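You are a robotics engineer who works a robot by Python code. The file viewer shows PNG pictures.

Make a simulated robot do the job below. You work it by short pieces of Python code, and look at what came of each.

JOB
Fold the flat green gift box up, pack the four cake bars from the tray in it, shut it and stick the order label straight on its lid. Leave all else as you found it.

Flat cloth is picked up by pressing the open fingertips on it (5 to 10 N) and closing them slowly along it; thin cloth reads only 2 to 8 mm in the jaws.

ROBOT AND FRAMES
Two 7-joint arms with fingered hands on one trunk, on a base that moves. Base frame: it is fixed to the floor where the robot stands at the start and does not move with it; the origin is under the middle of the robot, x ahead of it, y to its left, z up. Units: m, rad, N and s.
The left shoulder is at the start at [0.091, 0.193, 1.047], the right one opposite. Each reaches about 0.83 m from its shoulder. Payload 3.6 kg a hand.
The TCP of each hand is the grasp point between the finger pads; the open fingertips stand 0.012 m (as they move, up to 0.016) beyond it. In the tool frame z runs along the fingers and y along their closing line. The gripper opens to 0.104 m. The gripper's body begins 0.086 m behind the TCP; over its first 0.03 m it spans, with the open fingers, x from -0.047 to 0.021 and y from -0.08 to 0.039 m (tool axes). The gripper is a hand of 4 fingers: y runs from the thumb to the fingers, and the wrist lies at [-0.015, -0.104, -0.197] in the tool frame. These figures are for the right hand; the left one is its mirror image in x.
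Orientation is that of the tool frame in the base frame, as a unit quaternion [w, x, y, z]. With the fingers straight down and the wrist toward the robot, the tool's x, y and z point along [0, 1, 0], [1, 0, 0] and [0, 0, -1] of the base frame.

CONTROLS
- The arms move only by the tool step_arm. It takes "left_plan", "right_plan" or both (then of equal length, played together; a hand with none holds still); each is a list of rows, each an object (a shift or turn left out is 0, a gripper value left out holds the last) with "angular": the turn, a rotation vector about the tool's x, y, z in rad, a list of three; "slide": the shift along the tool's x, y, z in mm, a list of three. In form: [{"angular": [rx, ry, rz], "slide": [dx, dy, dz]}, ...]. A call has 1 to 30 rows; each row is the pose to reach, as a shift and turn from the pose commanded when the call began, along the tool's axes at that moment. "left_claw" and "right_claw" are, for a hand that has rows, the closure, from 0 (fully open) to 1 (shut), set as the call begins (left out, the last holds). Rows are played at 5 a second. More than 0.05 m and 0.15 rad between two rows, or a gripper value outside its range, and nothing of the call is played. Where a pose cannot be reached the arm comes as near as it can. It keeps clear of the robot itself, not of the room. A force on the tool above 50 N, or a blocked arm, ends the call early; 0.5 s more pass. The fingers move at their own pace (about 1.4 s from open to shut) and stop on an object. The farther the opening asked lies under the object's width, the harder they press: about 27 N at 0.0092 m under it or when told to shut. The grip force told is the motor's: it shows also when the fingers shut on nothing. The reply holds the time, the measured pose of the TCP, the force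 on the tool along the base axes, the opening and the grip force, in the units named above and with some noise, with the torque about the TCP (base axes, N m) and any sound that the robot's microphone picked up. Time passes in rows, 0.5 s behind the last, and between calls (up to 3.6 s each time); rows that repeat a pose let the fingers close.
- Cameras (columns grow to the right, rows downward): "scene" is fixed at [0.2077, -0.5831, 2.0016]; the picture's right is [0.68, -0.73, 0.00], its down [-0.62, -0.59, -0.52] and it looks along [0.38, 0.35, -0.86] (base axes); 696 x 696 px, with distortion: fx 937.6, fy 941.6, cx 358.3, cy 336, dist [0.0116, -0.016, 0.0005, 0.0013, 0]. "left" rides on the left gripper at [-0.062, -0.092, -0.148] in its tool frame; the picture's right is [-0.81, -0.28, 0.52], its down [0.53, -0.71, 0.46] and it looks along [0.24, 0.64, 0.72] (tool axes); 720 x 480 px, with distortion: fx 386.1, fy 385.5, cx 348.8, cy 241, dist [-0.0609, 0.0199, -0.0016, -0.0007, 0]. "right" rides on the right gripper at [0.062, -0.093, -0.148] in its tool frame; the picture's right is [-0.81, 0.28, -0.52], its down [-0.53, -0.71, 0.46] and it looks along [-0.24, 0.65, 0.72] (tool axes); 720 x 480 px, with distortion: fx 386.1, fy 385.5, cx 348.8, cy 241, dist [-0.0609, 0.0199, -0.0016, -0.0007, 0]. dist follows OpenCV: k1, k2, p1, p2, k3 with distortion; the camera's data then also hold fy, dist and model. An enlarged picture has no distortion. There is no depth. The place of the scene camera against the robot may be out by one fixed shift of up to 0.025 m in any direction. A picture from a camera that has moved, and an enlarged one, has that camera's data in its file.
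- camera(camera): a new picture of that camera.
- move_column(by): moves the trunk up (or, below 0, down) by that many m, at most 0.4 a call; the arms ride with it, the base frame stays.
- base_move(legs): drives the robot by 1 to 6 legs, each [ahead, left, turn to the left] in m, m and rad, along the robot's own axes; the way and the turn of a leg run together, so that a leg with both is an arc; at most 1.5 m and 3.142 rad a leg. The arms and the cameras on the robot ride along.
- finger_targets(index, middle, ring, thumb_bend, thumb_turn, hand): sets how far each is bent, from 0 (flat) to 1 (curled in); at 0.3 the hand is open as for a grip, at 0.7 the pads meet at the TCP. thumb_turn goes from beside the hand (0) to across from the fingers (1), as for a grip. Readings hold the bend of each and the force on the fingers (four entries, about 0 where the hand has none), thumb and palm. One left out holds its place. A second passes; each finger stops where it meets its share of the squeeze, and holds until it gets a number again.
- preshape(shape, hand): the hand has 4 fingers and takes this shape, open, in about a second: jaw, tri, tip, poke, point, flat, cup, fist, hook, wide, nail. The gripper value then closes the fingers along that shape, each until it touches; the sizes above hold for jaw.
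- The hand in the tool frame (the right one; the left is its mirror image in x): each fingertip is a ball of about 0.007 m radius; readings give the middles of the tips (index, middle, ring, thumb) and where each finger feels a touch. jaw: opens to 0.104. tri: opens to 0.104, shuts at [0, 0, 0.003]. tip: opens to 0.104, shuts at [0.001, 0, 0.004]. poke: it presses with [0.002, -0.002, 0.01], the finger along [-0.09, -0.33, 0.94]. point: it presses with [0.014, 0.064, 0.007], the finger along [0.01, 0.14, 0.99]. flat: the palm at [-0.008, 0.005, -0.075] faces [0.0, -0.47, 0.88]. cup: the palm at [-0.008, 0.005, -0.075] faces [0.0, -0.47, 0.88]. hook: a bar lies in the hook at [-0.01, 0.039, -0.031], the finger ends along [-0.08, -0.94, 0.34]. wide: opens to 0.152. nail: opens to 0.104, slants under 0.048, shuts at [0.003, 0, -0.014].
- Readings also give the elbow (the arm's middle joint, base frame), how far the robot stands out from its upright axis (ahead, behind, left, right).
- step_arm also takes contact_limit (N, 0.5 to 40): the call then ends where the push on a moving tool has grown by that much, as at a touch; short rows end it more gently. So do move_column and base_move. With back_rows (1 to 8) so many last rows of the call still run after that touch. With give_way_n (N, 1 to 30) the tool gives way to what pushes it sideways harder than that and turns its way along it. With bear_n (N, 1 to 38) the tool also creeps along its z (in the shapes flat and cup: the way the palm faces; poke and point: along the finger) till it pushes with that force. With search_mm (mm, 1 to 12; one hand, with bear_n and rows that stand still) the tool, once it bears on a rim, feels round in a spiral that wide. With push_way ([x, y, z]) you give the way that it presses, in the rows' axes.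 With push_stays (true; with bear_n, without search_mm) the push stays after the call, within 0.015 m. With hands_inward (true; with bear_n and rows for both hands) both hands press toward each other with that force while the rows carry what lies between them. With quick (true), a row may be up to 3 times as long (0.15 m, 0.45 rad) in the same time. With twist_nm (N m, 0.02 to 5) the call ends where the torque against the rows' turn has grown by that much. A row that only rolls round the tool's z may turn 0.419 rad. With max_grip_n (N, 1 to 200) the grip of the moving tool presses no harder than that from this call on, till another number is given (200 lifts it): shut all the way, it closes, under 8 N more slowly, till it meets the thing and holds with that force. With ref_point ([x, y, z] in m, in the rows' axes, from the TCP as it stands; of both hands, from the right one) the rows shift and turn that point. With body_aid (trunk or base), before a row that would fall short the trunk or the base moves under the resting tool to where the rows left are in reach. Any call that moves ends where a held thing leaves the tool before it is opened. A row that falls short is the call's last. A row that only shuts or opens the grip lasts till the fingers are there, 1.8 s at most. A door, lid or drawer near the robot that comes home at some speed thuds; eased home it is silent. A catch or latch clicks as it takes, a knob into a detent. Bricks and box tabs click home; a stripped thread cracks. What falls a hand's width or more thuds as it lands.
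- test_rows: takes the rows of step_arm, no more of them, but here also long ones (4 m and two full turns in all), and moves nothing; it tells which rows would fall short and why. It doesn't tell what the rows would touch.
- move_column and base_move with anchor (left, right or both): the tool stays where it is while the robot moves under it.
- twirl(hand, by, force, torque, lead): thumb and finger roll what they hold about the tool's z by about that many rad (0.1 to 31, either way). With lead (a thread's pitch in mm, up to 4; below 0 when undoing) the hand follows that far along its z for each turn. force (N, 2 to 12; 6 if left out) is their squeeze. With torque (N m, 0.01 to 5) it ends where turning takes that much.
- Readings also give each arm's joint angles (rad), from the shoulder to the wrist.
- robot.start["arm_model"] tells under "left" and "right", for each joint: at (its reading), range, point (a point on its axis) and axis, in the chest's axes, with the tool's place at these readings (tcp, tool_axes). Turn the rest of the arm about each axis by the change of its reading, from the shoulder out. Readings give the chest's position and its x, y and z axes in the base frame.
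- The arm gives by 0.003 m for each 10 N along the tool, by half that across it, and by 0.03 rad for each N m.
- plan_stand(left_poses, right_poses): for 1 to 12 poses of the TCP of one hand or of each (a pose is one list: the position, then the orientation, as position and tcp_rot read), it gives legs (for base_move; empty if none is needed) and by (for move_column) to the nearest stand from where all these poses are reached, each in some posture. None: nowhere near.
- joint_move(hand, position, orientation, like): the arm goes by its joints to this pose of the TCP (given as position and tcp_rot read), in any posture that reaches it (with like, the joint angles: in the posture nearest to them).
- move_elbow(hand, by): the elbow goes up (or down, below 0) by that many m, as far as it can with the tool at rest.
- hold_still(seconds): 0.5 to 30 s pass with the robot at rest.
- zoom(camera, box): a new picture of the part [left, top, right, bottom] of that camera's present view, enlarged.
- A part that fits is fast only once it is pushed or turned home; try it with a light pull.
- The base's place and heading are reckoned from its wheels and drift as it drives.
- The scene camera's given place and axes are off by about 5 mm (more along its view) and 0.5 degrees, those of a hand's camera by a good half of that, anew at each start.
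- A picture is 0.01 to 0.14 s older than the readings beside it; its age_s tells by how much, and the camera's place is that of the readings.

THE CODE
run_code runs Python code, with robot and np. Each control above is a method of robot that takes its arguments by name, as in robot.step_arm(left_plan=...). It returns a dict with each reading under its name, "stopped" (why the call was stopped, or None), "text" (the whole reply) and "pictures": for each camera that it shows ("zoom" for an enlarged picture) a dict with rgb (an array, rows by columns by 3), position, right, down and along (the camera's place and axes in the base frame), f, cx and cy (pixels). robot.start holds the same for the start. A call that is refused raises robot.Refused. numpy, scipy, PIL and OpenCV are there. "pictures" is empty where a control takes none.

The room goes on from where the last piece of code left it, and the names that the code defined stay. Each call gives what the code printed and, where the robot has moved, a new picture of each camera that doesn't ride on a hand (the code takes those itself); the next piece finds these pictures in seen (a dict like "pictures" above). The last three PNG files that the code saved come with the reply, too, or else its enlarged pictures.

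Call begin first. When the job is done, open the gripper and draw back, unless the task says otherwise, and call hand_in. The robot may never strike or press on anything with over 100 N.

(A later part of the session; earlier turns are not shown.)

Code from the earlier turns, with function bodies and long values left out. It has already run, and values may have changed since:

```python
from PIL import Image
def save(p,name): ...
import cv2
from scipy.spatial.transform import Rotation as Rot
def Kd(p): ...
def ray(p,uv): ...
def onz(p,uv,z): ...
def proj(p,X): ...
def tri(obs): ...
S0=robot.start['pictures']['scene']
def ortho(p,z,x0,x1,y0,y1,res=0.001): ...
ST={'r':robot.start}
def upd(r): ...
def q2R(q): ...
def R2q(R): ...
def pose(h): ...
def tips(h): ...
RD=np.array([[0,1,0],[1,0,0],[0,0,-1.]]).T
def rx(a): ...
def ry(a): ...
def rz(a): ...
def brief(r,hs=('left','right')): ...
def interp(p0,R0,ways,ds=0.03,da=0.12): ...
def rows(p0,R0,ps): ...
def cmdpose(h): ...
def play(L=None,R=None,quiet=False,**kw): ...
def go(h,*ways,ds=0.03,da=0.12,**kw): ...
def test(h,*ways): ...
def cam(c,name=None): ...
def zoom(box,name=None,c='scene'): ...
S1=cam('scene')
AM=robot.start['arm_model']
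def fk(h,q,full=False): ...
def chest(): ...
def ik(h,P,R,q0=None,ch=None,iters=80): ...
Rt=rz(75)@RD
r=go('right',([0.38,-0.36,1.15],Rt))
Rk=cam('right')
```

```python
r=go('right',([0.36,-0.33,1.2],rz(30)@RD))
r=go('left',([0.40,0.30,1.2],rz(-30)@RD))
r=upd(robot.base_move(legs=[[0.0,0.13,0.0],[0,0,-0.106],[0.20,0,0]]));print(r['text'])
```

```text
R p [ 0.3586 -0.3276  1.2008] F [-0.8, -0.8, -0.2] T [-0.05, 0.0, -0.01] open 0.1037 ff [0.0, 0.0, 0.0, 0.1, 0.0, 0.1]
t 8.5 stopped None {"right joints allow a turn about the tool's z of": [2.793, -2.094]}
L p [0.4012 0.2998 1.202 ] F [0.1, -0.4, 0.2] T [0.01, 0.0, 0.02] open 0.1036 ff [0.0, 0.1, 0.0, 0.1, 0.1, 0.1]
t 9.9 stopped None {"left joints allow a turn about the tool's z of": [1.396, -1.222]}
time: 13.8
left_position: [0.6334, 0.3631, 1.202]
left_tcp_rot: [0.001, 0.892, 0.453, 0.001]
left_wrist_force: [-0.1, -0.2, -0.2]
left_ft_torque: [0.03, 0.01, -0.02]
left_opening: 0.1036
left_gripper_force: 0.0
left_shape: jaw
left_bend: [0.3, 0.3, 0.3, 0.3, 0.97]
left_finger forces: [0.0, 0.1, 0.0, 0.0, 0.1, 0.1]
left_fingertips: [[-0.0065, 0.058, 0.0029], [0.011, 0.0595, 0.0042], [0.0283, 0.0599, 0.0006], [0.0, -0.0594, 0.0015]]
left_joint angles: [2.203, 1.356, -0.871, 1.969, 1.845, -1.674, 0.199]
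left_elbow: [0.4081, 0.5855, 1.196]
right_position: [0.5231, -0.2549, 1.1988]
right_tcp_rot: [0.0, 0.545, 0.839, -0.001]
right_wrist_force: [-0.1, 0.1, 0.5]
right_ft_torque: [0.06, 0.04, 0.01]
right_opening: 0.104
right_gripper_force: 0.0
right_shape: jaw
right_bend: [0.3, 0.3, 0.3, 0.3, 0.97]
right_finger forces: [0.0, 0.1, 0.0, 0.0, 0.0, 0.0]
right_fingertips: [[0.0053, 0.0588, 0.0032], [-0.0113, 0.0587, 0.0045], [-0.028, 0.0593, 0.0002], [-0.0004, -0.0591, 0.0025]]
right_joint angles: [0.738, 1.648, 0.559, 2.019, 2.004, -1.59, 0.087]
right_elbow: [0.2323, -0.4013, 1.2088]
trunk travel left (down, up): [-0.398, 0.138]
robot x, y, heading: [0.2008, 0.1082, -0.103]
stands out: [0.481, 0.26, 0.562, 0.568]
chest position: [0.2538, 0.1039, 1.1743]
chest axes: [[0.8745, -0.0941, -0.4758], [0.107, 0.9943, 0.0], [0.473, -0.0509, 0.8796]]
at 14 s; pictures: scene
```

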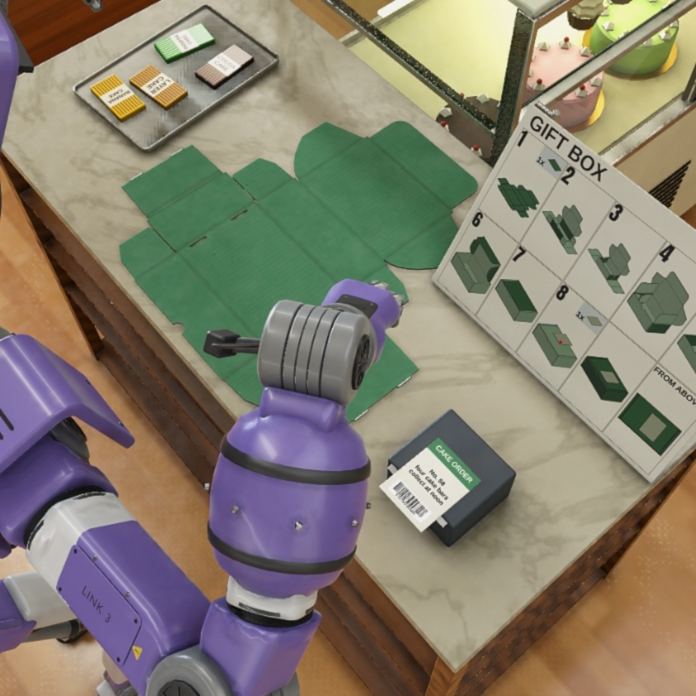

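```python
YAW=-6.1
RB=rz(YAW)
r=go('right',([0.45,-0.42,1.1],rz(40)@RD))
r=go('left',([0.66,0.15,1.0],RB@RD))
def zat(X,half=60,name=None,c='scene'):
    p=cam(c) if c!='scene' else S1
    u,v=proj(p,X)[0];W,H=(696,696) if c=='scene' else (720,480)
    hx=half;hy=half if c=='scene' else half*2/3
    u=np.clip(u,hx,W-hx);v=np.clip(v,hy,H-hy)
    return zoom([u-hx,v-hy,u+hx,v+hy],name,c)
def montage(ims,name,cols=2,scale=1.0):
    ims=[np.asarray(i['rgb'] if isinstance(i,dict) else i).astype('uint8') for i in ims]
    if scale!=1: ims=[cv2.resize(i,None,fx=scale,fy=scale,interpolation=cv2.INTER_AREA) for i in ims]
    H=max(i.shape[0] for i in ims);W=max(i.shape[1] for i in ims)
    rws=(len(ims)+cols-1)//cols;M=np.zeros((rws*H,cols*W,3),'uint8')
    for k,i in enumerate(ims): M[k//cols*H:k//cols*H+i.shape[0],k%cols*W:k%cols*W+i.shape[1]]=i
    Image.fromarray(M).save(name)
ims=[];SH={}
for s in('jaw','nail','poke','point','flat','hook'):
    r=upd(robot.preshape(shape=s,hand='left'));SH[s]=r['left_fingertips'];print(s,r['left_fingertips'],r['left_bend'])
    ims.append(zat(pose('left')[0]+[0,0,0.04],75))
montage(ims,'m.png',3,0.7)
```

```text
R p [ 0.4511 -0.4196  1.0974] F [0.0, -0.2, 0.4] T [0.0, 0.01, 0.02] open 0.104 ff [0.0, 0.0, 0.0, 0.0, 0.1, 0.0]
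t 15.7 stopped None {"right joints allow a turn about the tool's z of": [1.92, -0.524]}
L p [0.6589 0.1506 0.9993] F [0.4, 0.6, -0.1] T [-0.02, -0.01, -0.03] open 0.1036 ff [0.1, 0.0, 0.1, 0.1, 0.0, 0.0]
t 18.2 stopped None {"left joints allow a turn about the tool's z of": [4.189, -1.571]}
jaw [[-0.0065, 0.058, 0.0029], [0.011, 0.0595, 0.0042], [0.0283, 0.0599, 0.0006], [0.0, -0.0594, 0.0015]] [0.3, 0.3, 0.3, 0.3, 0.97]
nail [[-0.0001, 0.0575, 0.0026], [0.0084, -0.0026, -0.0428], [0.0251, -0.0068, -0.0525], [0.0, -0.0594, 0.0015]] [0.31, 0.9, 0.93, 0.3, 0.97]
poke [[-0.0024, 0.0061, 0.005], [0.0084, -0.0026, -0.0428], [0.0251, -0.0068, -0.0525], [-0.0087, -0.0002, -0.0386]] [0.68, 0.9, 0.93, 1.0, 0.97]
point [[-0.0135, 0.0621, 0.0003], [0.0096, -0.0076, -0.0523], [0.0245, -0.0108, -0.0581], [-0.018, 0.0316, -0.0264]] [0.26, 0.97, 0.97, 0.99, 0.6]
flat [[-0.0113, 0.0905, -0.019], [0.0107, 0.1031, -0.016], [0.0319, 0.0917, -0.018], [-0.0433, 0.0554, -0.0481]] [0.03, 0.03, 0.05, 0.33, 0.14]
hook [[-0.0082, 0.0341, -0.0165], [0.0094, 0.0393, -0.0101], [0.0286, 0.0349, -0.0125], [-0.0489, 0.0496, -0.042]] [0.58, 0.51, 0.53, 0.32, 0.2]
at 25 s; pictures: scene, m.png
```

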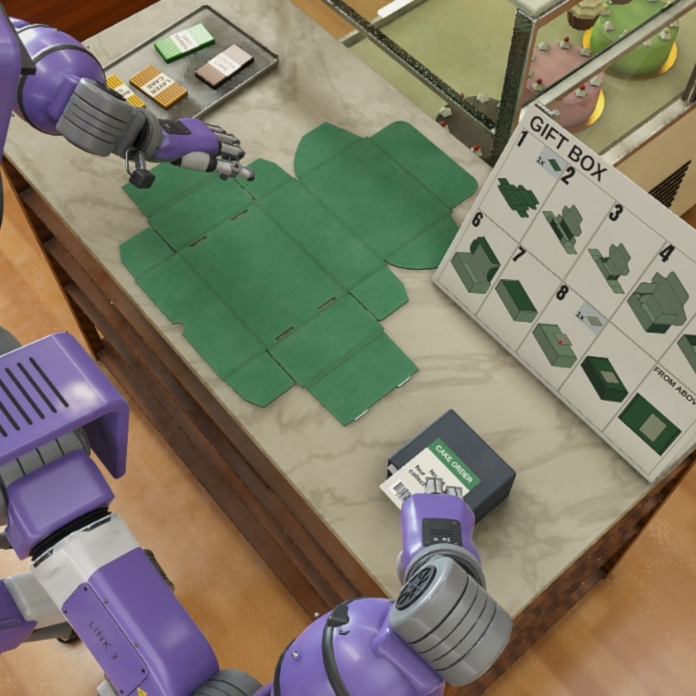

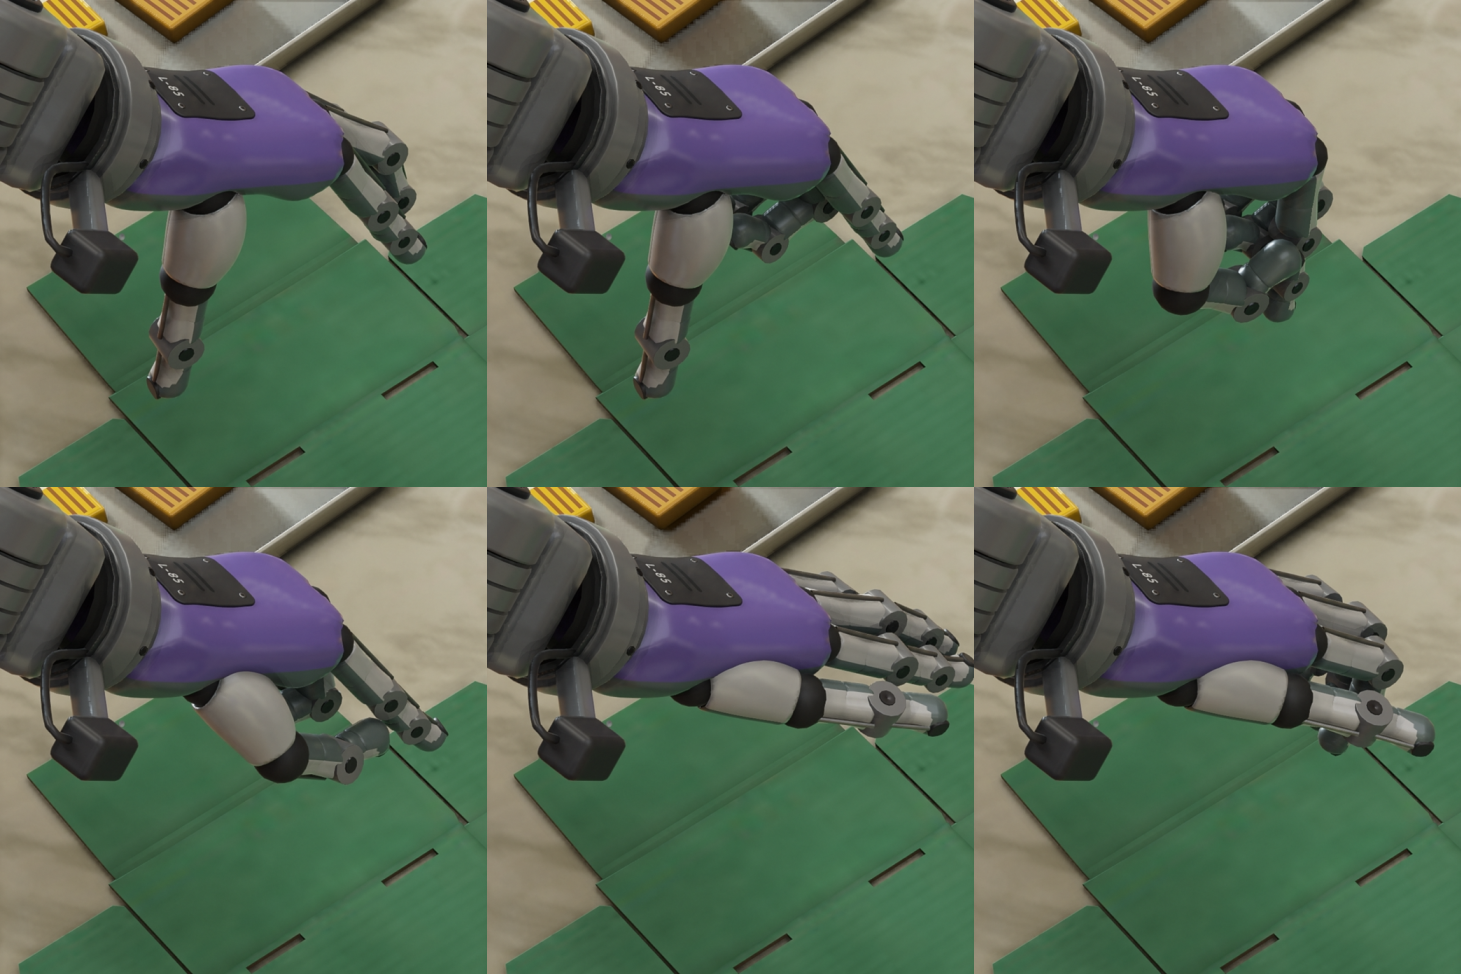

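```python
def unit(v): v=np.array(v,float);return v/np.linalg.norm(v)
P=np.array([0.66,0.10,1.08])
xv=unit(P-np.array(S1['position']))
d=unit(np.array([0.85,-0.45,0.0])-xv*np.dot(xv,[0.85,-0.45,0]));e=np.cross(xv,d)
# tool y,z from forearm direction d
a=np.radians(28);zv=np.cos(a)*d+np.sin(a)*e;yv=np.cross(zv,xv)
Rp=np.c_[xv,yv,zv];print(Rp,np.linalg.det(Rp),ik('left',P,Rp))
test('left',(P,Rp))
r=upd(robot.preshape(shape='nail',hand='left'))
r=go('left',(P,Rp))
ims=[];PR={}
def prof(p,h='left',x=0.0):
    P,R=pose(h)
    ys=np.arange(-0.13,0.13,0.0004);zs=np.arange(-0.2,0.04,0.0004)
    Zz,Y=np.meshgrid(zs,ys,indexing='ij')
    X=P+np.c_[np.full(Y.size,x),Y.ravel(),Zz.ravel()]@R.T
    uv=proj(p,X).reshape(Y.shape+(2,)).astype('float32')
    im=cv2.remap(np.asarray(p['rgb']).astype('uint8'),uv[...,0],uv[...,1],cv2.INTER_CUBIC)
    for t in ST['r'][h+'_fingertips']:
        cv2.circle(im,(int((t[1]+0.13)/0.0004),int((t[2]+0.2)/0.0004)),17,(255,0,0),1)
    return im
z=zat(P-0.05*zv,95);PR['nail']=z;save(z,'z1.png')
r=play(L=[pose('left')]*8,left_claw=0.7);print(r['left_fingertips'],r['left_bend'])
z=zat(P-0.05*zv,95);save(z,'z2.png')
z=zat(P-0.01*zv,40);save(z,'z3.png')
```

```text
[[ 0.3668  0.714   0.5964]
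 [ 0.554   0.3474 -0.7566]
 [-0.7474  0.6079 -0.2681]] 0.9999999999999998 (array([ 0.5217,  0.359 , -0.4411,  2.4933, -0.3179, -0.6781,  1.4196]), np.float64(0.025799974685916806), 0.020000000000000018)
left hand would fall short: row 1 (row 1: joint 4 at its end (1 is at the shoulder); short by 0.068 m and 0.942 rad; the last pose is in reach with the trunk moved by 0.05 m; with body_aid the robot looks for a place from which the rows are in reach)
left fingertips at the last pose, as now bent (base frame): [[0.673, 0.12, 1.111], [0.687, 0.126, 1.099], [0.689, 0.138, 1.083], [0.653, 0.122, 1.158]]
  off left [ 0.0004  0.0372 -0.0587] ang 54.4
L p [0.6604 0.1372 1.0213] F [0.1, 0.0, 0.9] T [0.0, 0.02, -0.02] open 0.0977 ff [0.0, 0.1, 0.0, 0.0, 0.1, 0.0]
t 26.9 stopped None {'left hand out of reach, approached as far as the arm can': 'row 4 (row 4: joint 4 at its end (1 is at the shoulder); short by 0.01 m and 0.122 rad)', "left joints allow a turn about the tool's z of": [4.538, -1.222]}
L p [0.6606 0.1371 1.0209] F [0.2, 0.3, 1.0] T [-0.03, 0.03, -0.02] open 0.0311 ff [0.0, 0.0, 0.0, 0.0, 0.0, 0.1]
t 31.1 stopped None {'left_mean force': [-0.2, 0.05, 0.14], 'right_mean force': [-0.13, -0.07, -0.09], "left joints allow a turn about the tool's z of": [4.538, -1.222]}
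[[-0.0015, 0.023, -0.0142], [0.0094, -0.0041, -0.0473], [0.025, -0.0069, -0.0546], [-0.0018, -0.0238, -0.0147]] [0.7, 0.93, 0.95, 0.5, 1.0]
at 31 s; pictures: scene, z1.png, z2.png, z3.png
```

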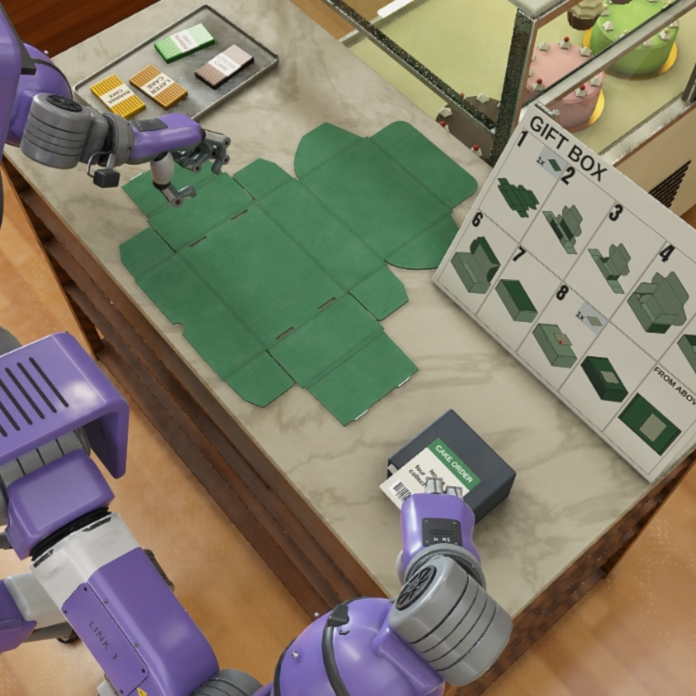

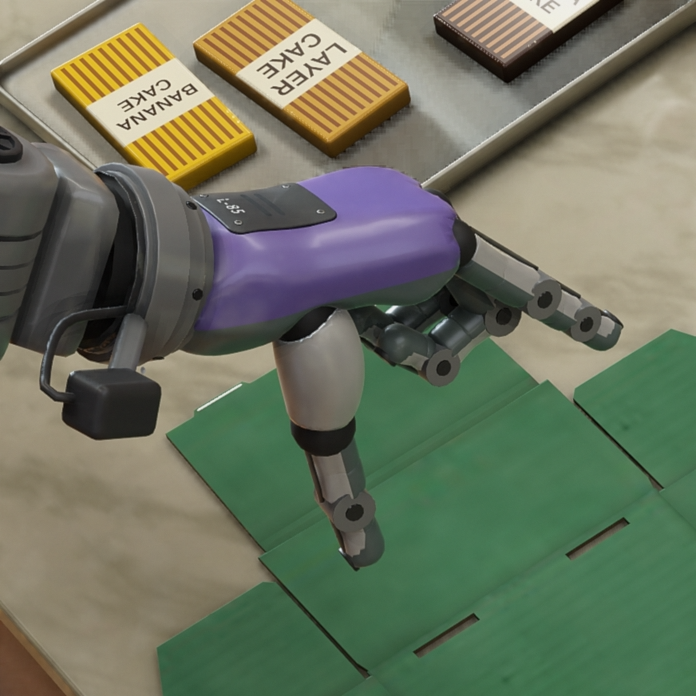

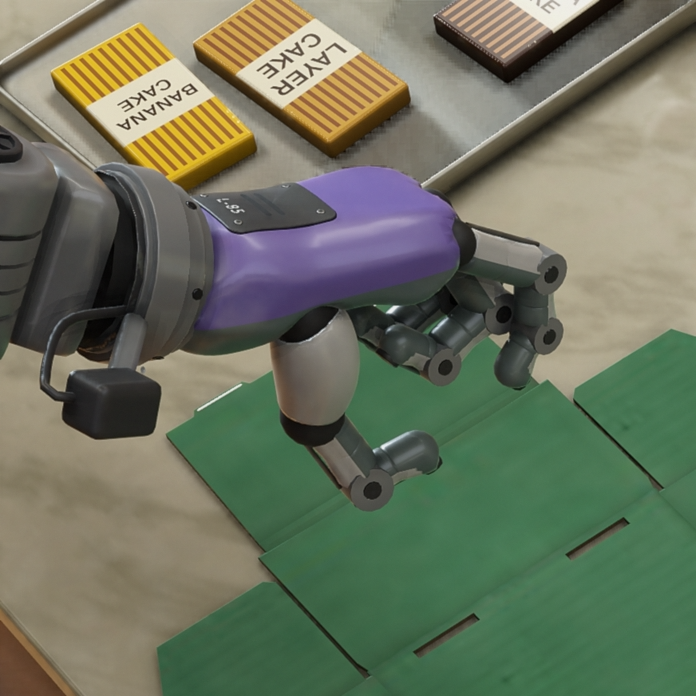

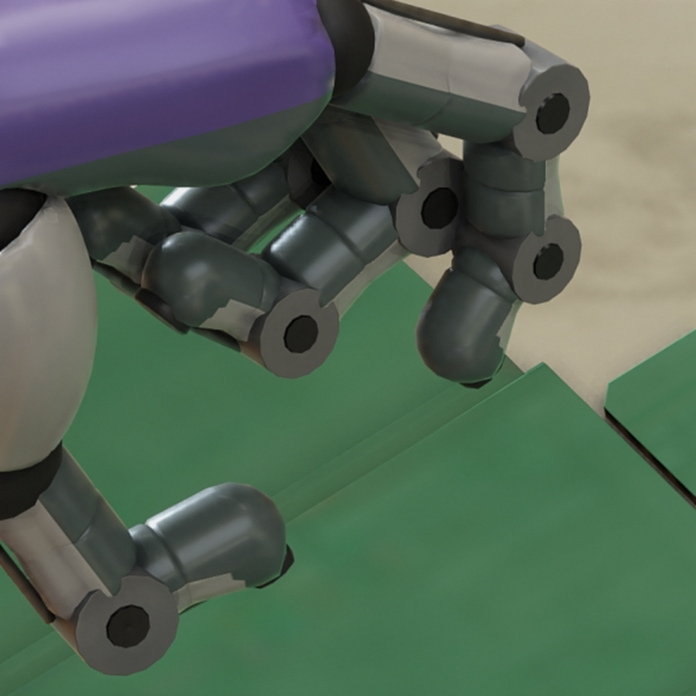

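```python
class Short(Exception): pass
_play0=play
def play(L=None,R=None,check=True,**kw):
    if check:
        plans={h:list(ps) for h,ps in(('left',L),('right',R)) if ps is not None}
        n=max(len(v) for v in plans.values())
        idx=np.unique(np.linspace(0,n-1,min(n,30)).round().astype(int))
        a={h+'_plan':rows(*cmdpose(h),[ps[min(i,len(ps)-1)] for i in idx]) for h,ps in plans.items()}
        t=robot.test_rows(**a)['text']
        if 'every row is in reach' not in t: raise Short(t)
    return _play0(L=L,R=R,**kw)
def shape(h,s,claw=None):
    r=upd(robot.preshape(shape=s,hand=h))
    if claw is not None: r=play(**{h[0].upper():[cmdpose(h)]*5,h+'_claw':claw},check=False,quiet=True)
    print(h,s,r[h+'_fingertips'],r[h+'_bend']);return r
def tipoff(h,i=0): return np.array(ST['r'][h+'_fingertips'][i])
def TP(P,R,off): return (np.array(P,float)-R@off,R)
shape('left','poke');off=tipoff('left')
Rl=rz(-30)@RD
go('left',TP([0.61,0.43,0.98],Rl,off));go('left',TP([0.61,0.43,0.875],Rl,off))
r=go('left',TP([0.61,0.43,0.835],Rl,off),ds=0.002,contact_limit=2);print(r['text']);print(tips('left')[0])
r=upd(robot.hold_still(seconds=1));brief(r);print(tips('left')[0])
zat(tips('left')[0],50,'z.png');
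```

```text
left poke [[-0.0018, 0.0056, 0.0052], [0.0088, -0.0031, -0.0439], [0.0259, -0.0065, -0.0519], [-0.01, 0.0011, -0.0381]] [0.67, 0.91, 0.93, 1.0, 0.95]
Traceback (most recent call last):
  File "code13", line 20, in <module>
    go('left',TP([0.61,0.43,0.98],Rl,off));go('left',TP([0.61,0.43,0.875],Rl,off))
    ~~^^^^^^^^^^^^^^^^^^^^^^^^^^^^^^^^^^^^
  File "code6", line 62, in go
    return play(**{h[0].upper():ps},**kw)
  File "code13", line 10, in play
    if 'every row is in reach' not in t: raise Short(t)
                                         ^^^^^^^^^^^^^^
Short: left hand would fall short: row 1, 2, 3, 4, 5, 6, 7, 8 (row 1: joint 4 at its end (1 is at the shoulder); short by 0.02 m and 0.035 rad; another posture of the arm reaches the last pose; with body_aid the robot looks for a place from which the rows are in reach)
left fingertips at the last pose, as now bent (base frame): [[0.61, 0.43, 0.979], [0.608, 0.445, 1.028], [0.612, 0.46, 1.037], [0.602, 0.426, 1.022]]
at 33 s; pictures: scene
```

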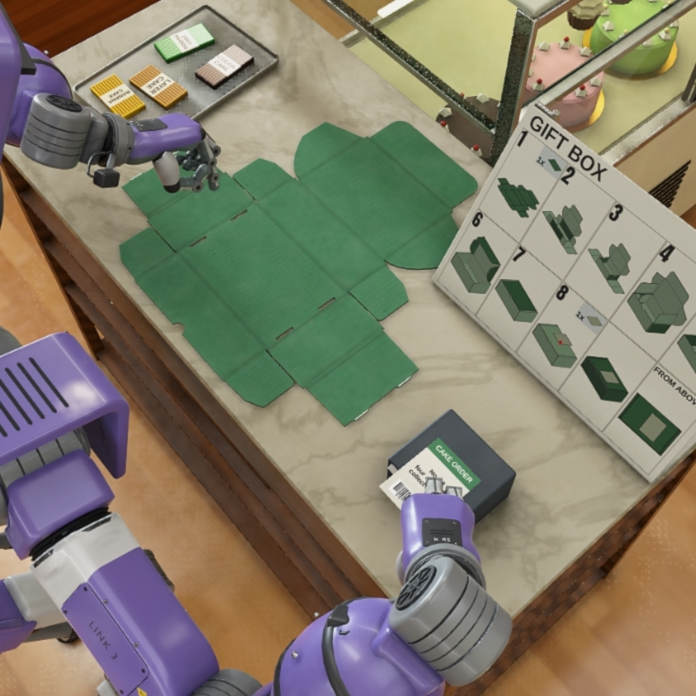

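```python
go('left',TP([0.72,0.17,1.0],RB@RD,off),TP([0.72,0.40,1.0],Rl,off),TP([0.62,0.44,0.95],Rl,off),TP([0.61,0.43,0.875],Rl,off))
r=go('left',TP([0.61,0.43,0.835],Rl,off),ds=0.002,contact_limit=2);print(r['text']);print(tips('left')[0])
r=upd(robot.hold_still(seconds=1));brief(r);print(tips('left')[0])
zat(tips('left')[0],50,'z.png');
```

```text
off left [ 0.0011  0.0011 -0.0044] ang 0.3
L p [0.6072 0.4355 0.8758] F [-0.8, 0.5, -0.5] T [0.02, -0.02, 0.0] open 0.0 ff [0.1, 0.0, 0.0, 0.0, 0.0, 0.0]
t 36.8 stopped None {"left joints allow a turn about the tool's z of": [3.316, 0.0]}
  off left [0.001  0.0002 0.0115] ang 0.5
L p [0.6071 0.4346 0.8517] F [0.6, 0.0, 1.0] T [0.02, -0.03, -0.01] open 0.0 ff [0.8, 0.1, 0.0, 0.0, 0.0, 0.0]
t 40.4 stopped stopped in row 16 (left hand): the force on the tool changed by as much as was asked; the commanded pose now lies on the row's line, as far along as the tool got {'left_touch': [[-0.005, 0.0038, 0.0112], None, None, None], "left joints allow a turn about the tool's z of": [0.0, 0.0], 'stopped in row 16 (left hand)': "the force on the tool changed by as much as was asked; the commanded pose now lies on the row's line, as far along as the tool got"}
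time: 40.4
left_position: [0.6071, 0.4346, 0.8517]
left_tcp_rot: [0.002, 0.864, 0.503, 0.0]
left_wrist_force: [0.6, 0.0, 1.0]
left_ft_torque: [0.02, -0.03, -0.01]
left_opening: 0.0
left_gripper_force: 0.1
left_shape: poke
left_bend: [0.71, 0.93, 0.95, 1.0, 1.0]
left_finger forces: [0.8, 0.1, 0.0, 0.0, 0.0, 0.0]
left_fingertips: [[-0.0018, -0.0004, 0.0029], [0.0104, -0.004, -0.0464], [0.0251, -0.0075, -0.0548], [-0.0065, -0.0031, -0.0414]]
left_touch: [[-0.005, 0.0038, 0.0112], -, -, -]
left_joint angles: [1.59, 1.792, -1.607, 2.176, 1.328, -0.454, 0.042]
left_elbow: [0.2893, 0.6056, 1.1825]
right_position: [0.4525, -0.4186, 1.0977]
right_tcp_rot: [0.001, 0.424, 0.906, 0.0]
right_wrist_force: [0.7, 0.3, 0.1]
right_ft_torque: [0.01, 0.0, -0.02]
right_opening: 0.104
right_gripper_force: 0.1
right_shape: jaw
right_bend: [0.3, 0.3, 0.3, 0.3, 0.97]
right_finger forces: [0.0, 0.0, 0.0, 0.1, 0.0, 0.0]
right_fingertips: [[0.0053, 0.0588, 0.0032], [-0.0113, 0.0587, 0.0045], [-0.028, 0.0593, 0.0002], [-0.0004, -0.0591, 0.0025]]
right_joint angles: [0.211, 1.237, 1.152, 1.665, 1.834, -1.997, -0.728]
right_elbow: [0.2107, -0.3924, 1.0889]
left joints allow a turn about the tool's z of: [0.0, 0.0]
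trunk travel left (down, up): [-0.399, 0.137]
robot x, y, heading: [0.2013, 0.1081, -0.103]
stands out: [0.417, 0.26, 0.564, 0.652]
chest position: [0.2543, 0.1035, 1.1747]
chest axes: [[0.8753, -0.0942, -0.4743], [0.1071, 0.9943, 0.0001], [0.4716, -0.0508, 0.8804]]
stopped in row 16 (left hand): the force on the tool changed by as much as was asked; the commanded pose now lies on the row's line, as far along as the tool got
[0.6059 0.4332 0.8488]
L p [0.6057 0.4343 0.8506] F [0.2, -0.5, 0.2] T [0.03, -0.01, -0.04] open 0.0 ff [0.1, 0.1, 0.1, 0.1, 0.1, 0.1]
R p [ 0.4526 -0.4185  1.0978] F [0.2, -0.1, -1.1] T [0.02, 0.01, 0.0] open 0.104 ff [0.0, 0.0, 0.1, 0.1, 0.0, 0.0]
t 41.4 stopped None {'left_mean force': [0.05, 0.19, 0.44], 'right_mean force': [0.25, 0.27, -0.08]}
[0.6045 0.4329 0.8477]
at 41 s; pictures: scene, z.png
```

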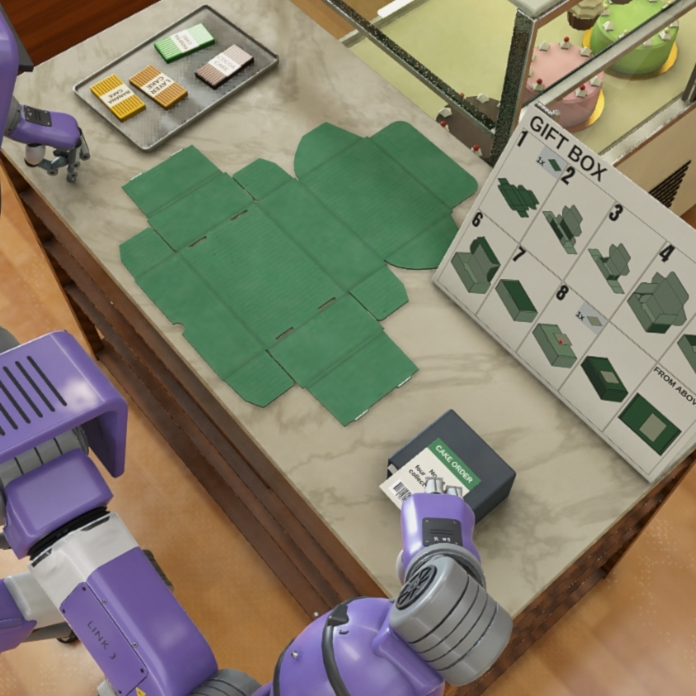

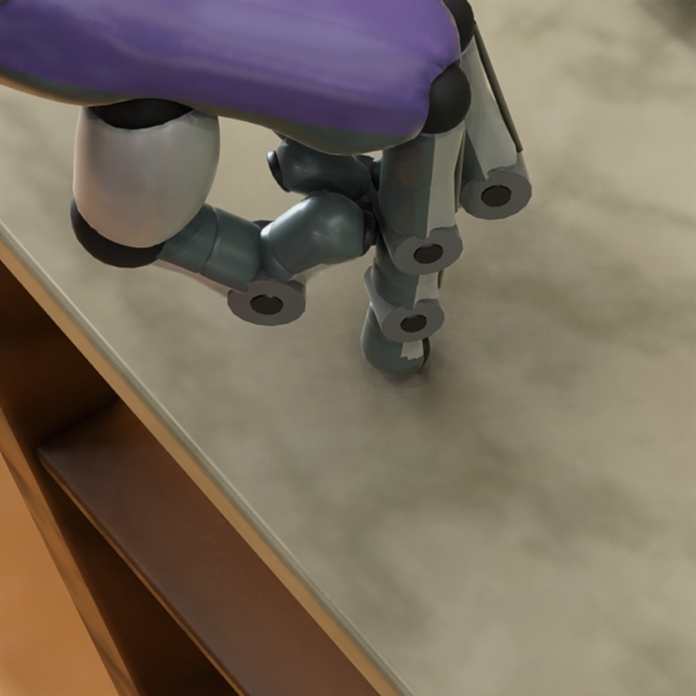

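```python
ZT=0.8405
go('left',([0.62,0.44,1.0],Rl),quiet=True)
shape('left','fist');shape('right','fist')
Sref=cam('scene');Zref=zoom([110,100,490,440])
VIEWS=[]
def view(h,P,R):
    try: go(h,(P,R),quiet=True)
    except Short as e: print('short',h,P,str(e)[:150]);return
    upd(robot.hold_still(seconds=0.7))
    p=cam(h);VIEWS.append((h,p,pose(h)));return p
for P,R in[([0.70,0.36,1.0],rz(-30)@ry(10)@RD),([0.75,0.30,1.02],rz(-70)@ry(10)@RD),([0.82,0.28,1.05],rz(-110)@ry(5)@RD),([0.70,0.20,0.95],rz(-50)@RD),([0.66,0.2,1.0],rz(-5)@RD),([0.62,0.25,0.92],rz(-10)@ry(-10)@RD),([0.66,0.42,1.05],rz(-30)@RD)]:
    view('left',P,R)
for P,R in[([0.60,-0.2,1.0],rz(20)@ry(10)@RD),([0.70,-0.12,1.02],rz(60)@ry(10)@RD),([0.76,-0.1,1.05],rz(95)@ry(5)@RD),([0.68,-0.03,0.95],rz(40)@RD),([0.65,-0.03,1.0],rz(-5)@RD),([0.60,-0.07,0.92],rz(0)@ry(-10)@RD),([0.55,-0.3,1.08],rz(25)@RD)]:
    view('right',P,R)
montage([v[1] for v in VIEWS],'m.png',4,0.5)
```

```text
left fist [[-0.0062, -0.0059, -0.0578], [0.0101, -0.008, -0.0563], [0.0249, -0.0104, -0.0603], [-0.0205, 0.0212, -0.0202]] [0.99, 0.99, 0.98, 0.9, 0.63]
right fist [[0.006, -0.0058, -0.0551], [-0.0101, -0.0067, -0.0554], [-0.025, -0.0102, -0.0568], [0.0213, 0.0198, -0.0173]] [0.98, 0.98, 0.97, 0.86, 0.66]
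short left [0.62, 0.25, 0.92] left hand would fall short: row 2, 3, 4 (row 2: joint 4 at its end (1 is at the shoulder); short by 0.01 m and 0.017 rad; the last pose is in reach wi
short right [0.6, -0.07, 0.92] right hand would fall short: row 3, 4 (row 3: joint 4 at its end (1 is at the shoulder); short by 0.008 m and 0.017 rad; the last pose is in reach wit
at 77 s; pictures: scene, m.png
```

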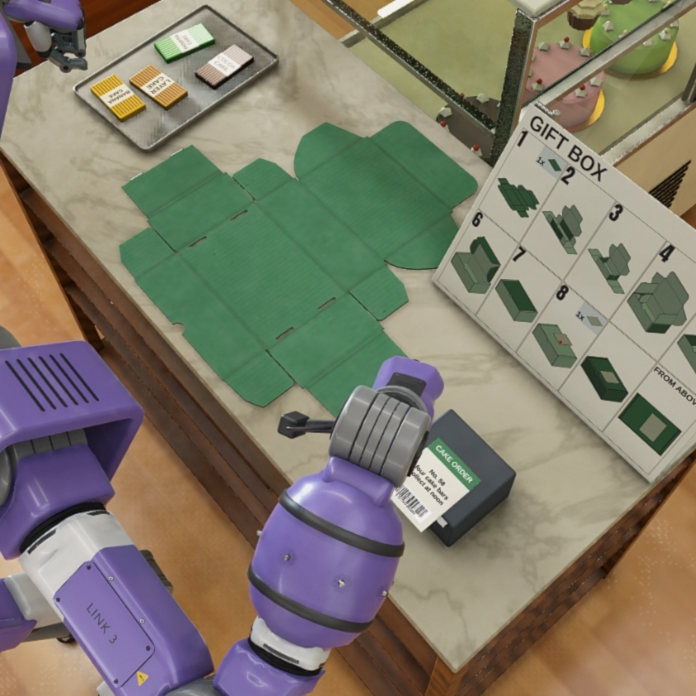

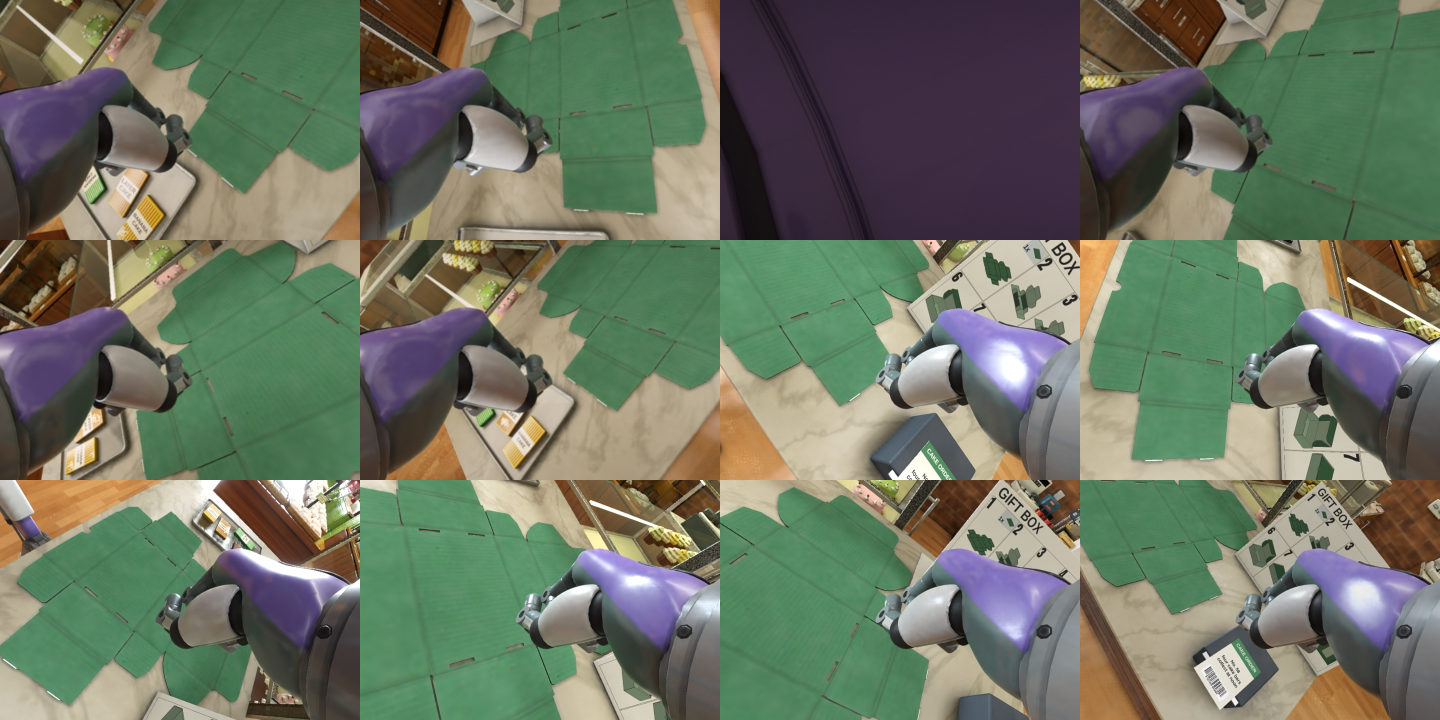

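```python
from scipy.optimize import least_squares
CAL={'scene':np.r_[0,0,0,-0.008,0.0,0.0],'left':np.zeros(6),'right':np.zeros(6)}
SC0=np.c_[S0['right'],S0['down'],S0['along']]
def fix(p,c,cal=None):
    cal=CAL[c] if cal is None else cal
    q=dict(p);C=np.c_[p['right'],p['down'],p['along']]
    if c=='scene':
        D=Rot.from_rotvec(cal[:3]).as_matrix();C2=D@C;q['position']=np.array(p['position'])+cal[3:]
    else:
        C2=C@Rot.from_rotvec(cal[:3]).as_matrix();q['position']=np.array(p['position'])+C@cal[3:]
    q['right'],q['down'],q['along']=C2.T
    return q
CAL['scene']=np.r_[0,0,0,-0.005,0.0,0.011]
ZB=ZT+0.003
X0,X1,Y0,Y1=0.45,1.15,-0.3,0.5
def px2w(c,r_,z=ZB): return np.array([X1-r_*0.001,Y1-c*0.001,z])
def feat(im):
    im=im.astype('float32');g=(im[...,1]-im[...,0])/(im.sum(2)+20)
    return cv2.GaussianBlur(g,(0,0),1.0)
def valid(p,c):
    m=np.ones(np.asarray(p['rgb']).shape,'uint8')*255
    if c=='left': m[120:,:400]=0
    if c=='right': m[120:,300:]=0
    q=dict(p);q['rgb']=m;return ortho(q,ZB,X0,X1,Y0,Y1)[...,0]>250
for it in range(3):
    zr=fix(Zref,'scene');ref=feat(ortho(zr,ZB,X0,X1,Y0,Y1));vm=cv2.erode(valid(zr,'scene').astype('uint8'),np.ones((45,45)))
    vm[:320,540:]=0;vm[:50]=0;vm[:,:120]=0;vm[:,720:]=0
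    pts=cv2.goodFeaturesToTrack(ref,70,0.02,15,mask=vm,blockSize=7)[:,0].astype(int)
    obs=[];W=14;Sx=16 if it==0 else 5
    for k,(h,p,_) in enumerate(VIEWS):
        if k==2: continue
        q=fix(p,h);o=feat(ortho(q,ZB,X0,X1,Y0,Y1));v=valid(q,h)
        for j,(c,r_) in enumerate(pts):
            if not v[r_-W-Sx:r_+W+Sx+1,c-W-Sx:c+W+Sx+1].all(): continue
            m=cv2.matchTemplate(o[r_-W-Sx:r_+W+Sx+1,c-W-Sx:c+W+Sx+1],ref[r_-W:r_+W+1,c-W:c+W+1],cv2.TM_CCOEFF_NORMED)
            a,b=np.unravel_index(m.argmax(),m.shape)
            if m.max()<0.85 or min(a,b)==0 or max(a,b)==2*Sx: continue
            da=0.5*(m[a-1,b]-m[a+1,b])/(m[a-1,b]-2*m[a,b]+m[a+1,b]);db=0.5*(m[a,b-1]-m[a,b+1])/(m[a,b-1]-2*m[a,b]+m[a,b+1])
            obs.append((k,proj(q,px2w(c+b+db-Sx,r_+a+da-Sx))[0],proj(zr,px2w(c,r_))[0]))
    def res(x):
        z2=fix(Zref,'scene',x[:6]);cs={'left':x[6:12],'right':x[12:18]};qs={k:fix(VIEWS[k][1],VIEWS[k][0],cs[VIEWS[k][0]]) for k in set(o[0] for o in obs)}
        e=[(onz(qs[k],a,ZB)-onz(z2,b,ZB))[:2]*1000 for k,a,b in obs]
        return np.r_[np.ravel(e),x[:3]/0.009,x[3:6]/0.02,x[6:9]/0.005,x[9:12]/0.003,x[12:15]/0.005,x[15:18]/0.003]
    s=least_squares(res,np.r_[CAL['scene'],CAL['left'],CAL['right']],loss='soft_l1',x_scale=0.003)
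    CAL={'scene':s.x[:6],'left':s.x[6:12],'right':s.x[12:18]}
    e=res(s.x)[:2*len(obs)].reshape(-1,2);print(len(obs),np.median(np.abs(e)),CAL)
ks=np.array([o[0] for o in obs])
for k in np.unique(ks): print(k,(ks==k).sum(),np.median(e[ks==k],0))
Image.fromarray(ortho(fix(Zref,'scene'),ZB,X0,X1,Y0,Y1)).save('o.png')
```

```text
200 0.5681127420755355 {'scene': array([-0.0043, -0.0022,  0.0071, -0.0002,  0.0188, -0.0132]), 'left': array([-0.0058, -0.0015, -0.0104,  0.0046, -0.0004,  0.0045]), 'right': array([-0.005 , -0.0022, -0.0104, -0.0015, -0.0021, -0.0026])}
150 0.5230051942187175 {'scene': array([-0.0056, -0.0019,  0.0059, -0.001 ,  0.0197, -0.0103]), 'left': array([-0.0038, -0.002 , -0.0103,  0.0044, -0.    ,  0.0044]), 'right': array([-0.0053, -0.0015, -0.0087, -0.0016, -0.0019, -0.0027])}
154 0.529139587076316 {'scene': array([-0.0055, -0.0018,  0.007 , -0.0001,  0.0191, -0.0109]), 'left': array([-0.0035, -0.0015, -0.0114,  0.0044,  0.0001,  0.0045]), 'right': array([-0.0045, -0.0012, -0.0093, -0.0018, -0.0015, -0.0025])}
0 9 [2.2298 0.1651]
1 17 [-0.158  -1.2439]
3 13 [-0.4381  0.2002]
4 6 [ 0.1723 -0.4963]
5 13 [-1.04    0.9456]
6 11 [-1.4968  0.325 ]
7 24 [-0.2973  0.0476]
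8 19 [0.3496 0.0935]
9 14 [ 0.5542 -0.8892]
10 11 [0.6066 0.1095]
11 17 [0.5234 0.191 ]
at 77 s; pictures: o.png
```

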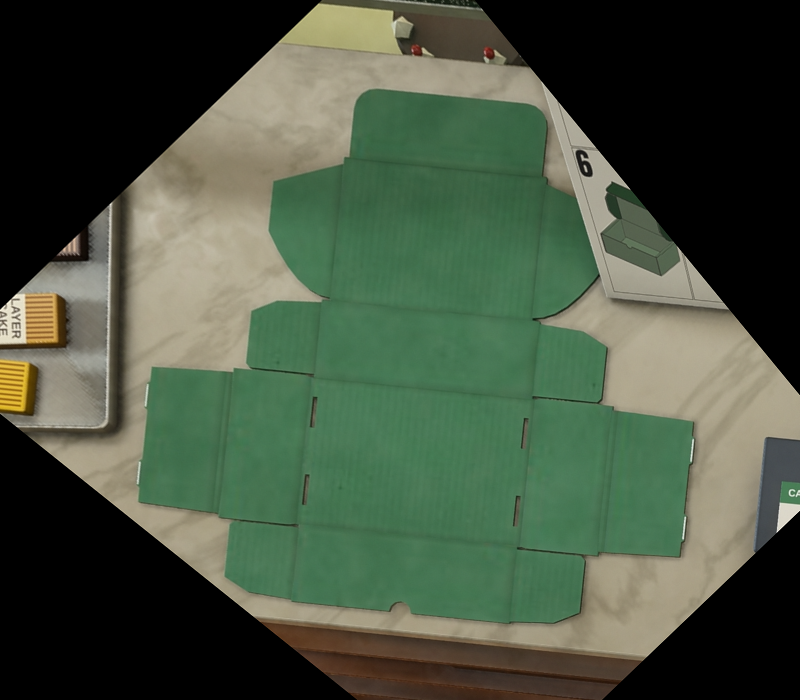

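```python
BOX={'c':np.array([0.6888,0.0845,ZT]),'yaw':-5.8}
def BR(): return rz(BOX['yaw'])
def B(x,y,z): return BOX['c']+BR()@np.array([x,y,z])/1000.
def iB(P): return ((np.asarray(P)-BOX['c'])@BR())*1000
def bview(p,z,x0,x1,y0,y1,res=0.5,grid=10,lab=50):
    xs=np.arange(x1,x0,-res);ys=np.arange(y1,y0,-res)
    X,Y=np.meshgrid(xs,ys,indexing='ij')
    W=BOX['c']+np.c_[X.ravel(),Y.ravel(),np.full(X.size,z)]@BR().T/1000
    uv=proj(p,W).reshape(X.shape+(2,)).astype('float32')
    im=cv2.remap(np.asarray(p['rgb']).astype('uint8'),uv[...,0],uv[...,1],cv2.INTER_CUBIC)
    if grid:
        for x in range(int(np.ceil(x0/grid))*grid,int(x1)+1,grid):
            for y in range(int(np.ceil(y0/grid))*grid,int(y1)+1,grid):
                c=(int(round((y1-y)/res)),int(round((x1-x)/res)))
                cv2.circle(im,c,2 if (x%lab==0 and y%lab==0) else 0,(255,40,40) if (x%lab==0 and y%lab==0) else (255,255,0),-1)
        for x in range(int(np.ceil(x0/lab))*lab,int(x1)+1,lab): cv2.putText(im,str(x),(2,int((x1-x)/res)+4),0,0.45,(255,255,255),1)
        for y in range(int(np.ceil(y0/lab))*lab,int(y1)+1,lab): cv2.putText(im,str(y),(int((y1-y)/res)-12,14),0,0.45,(255,255,255),1)
    return im
def sv(im,n): Image.fromarray(im).save(n)
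zr=fix(Zref,'scene')
sv(bview(zr,3,-190,170,-300,300,res=0.4),'a.png')
sv(bview(zr,3,130,420,-210,210,res=0.4),'b.png')
```

```text
at 77 s; pictures: a.png, b.png
```

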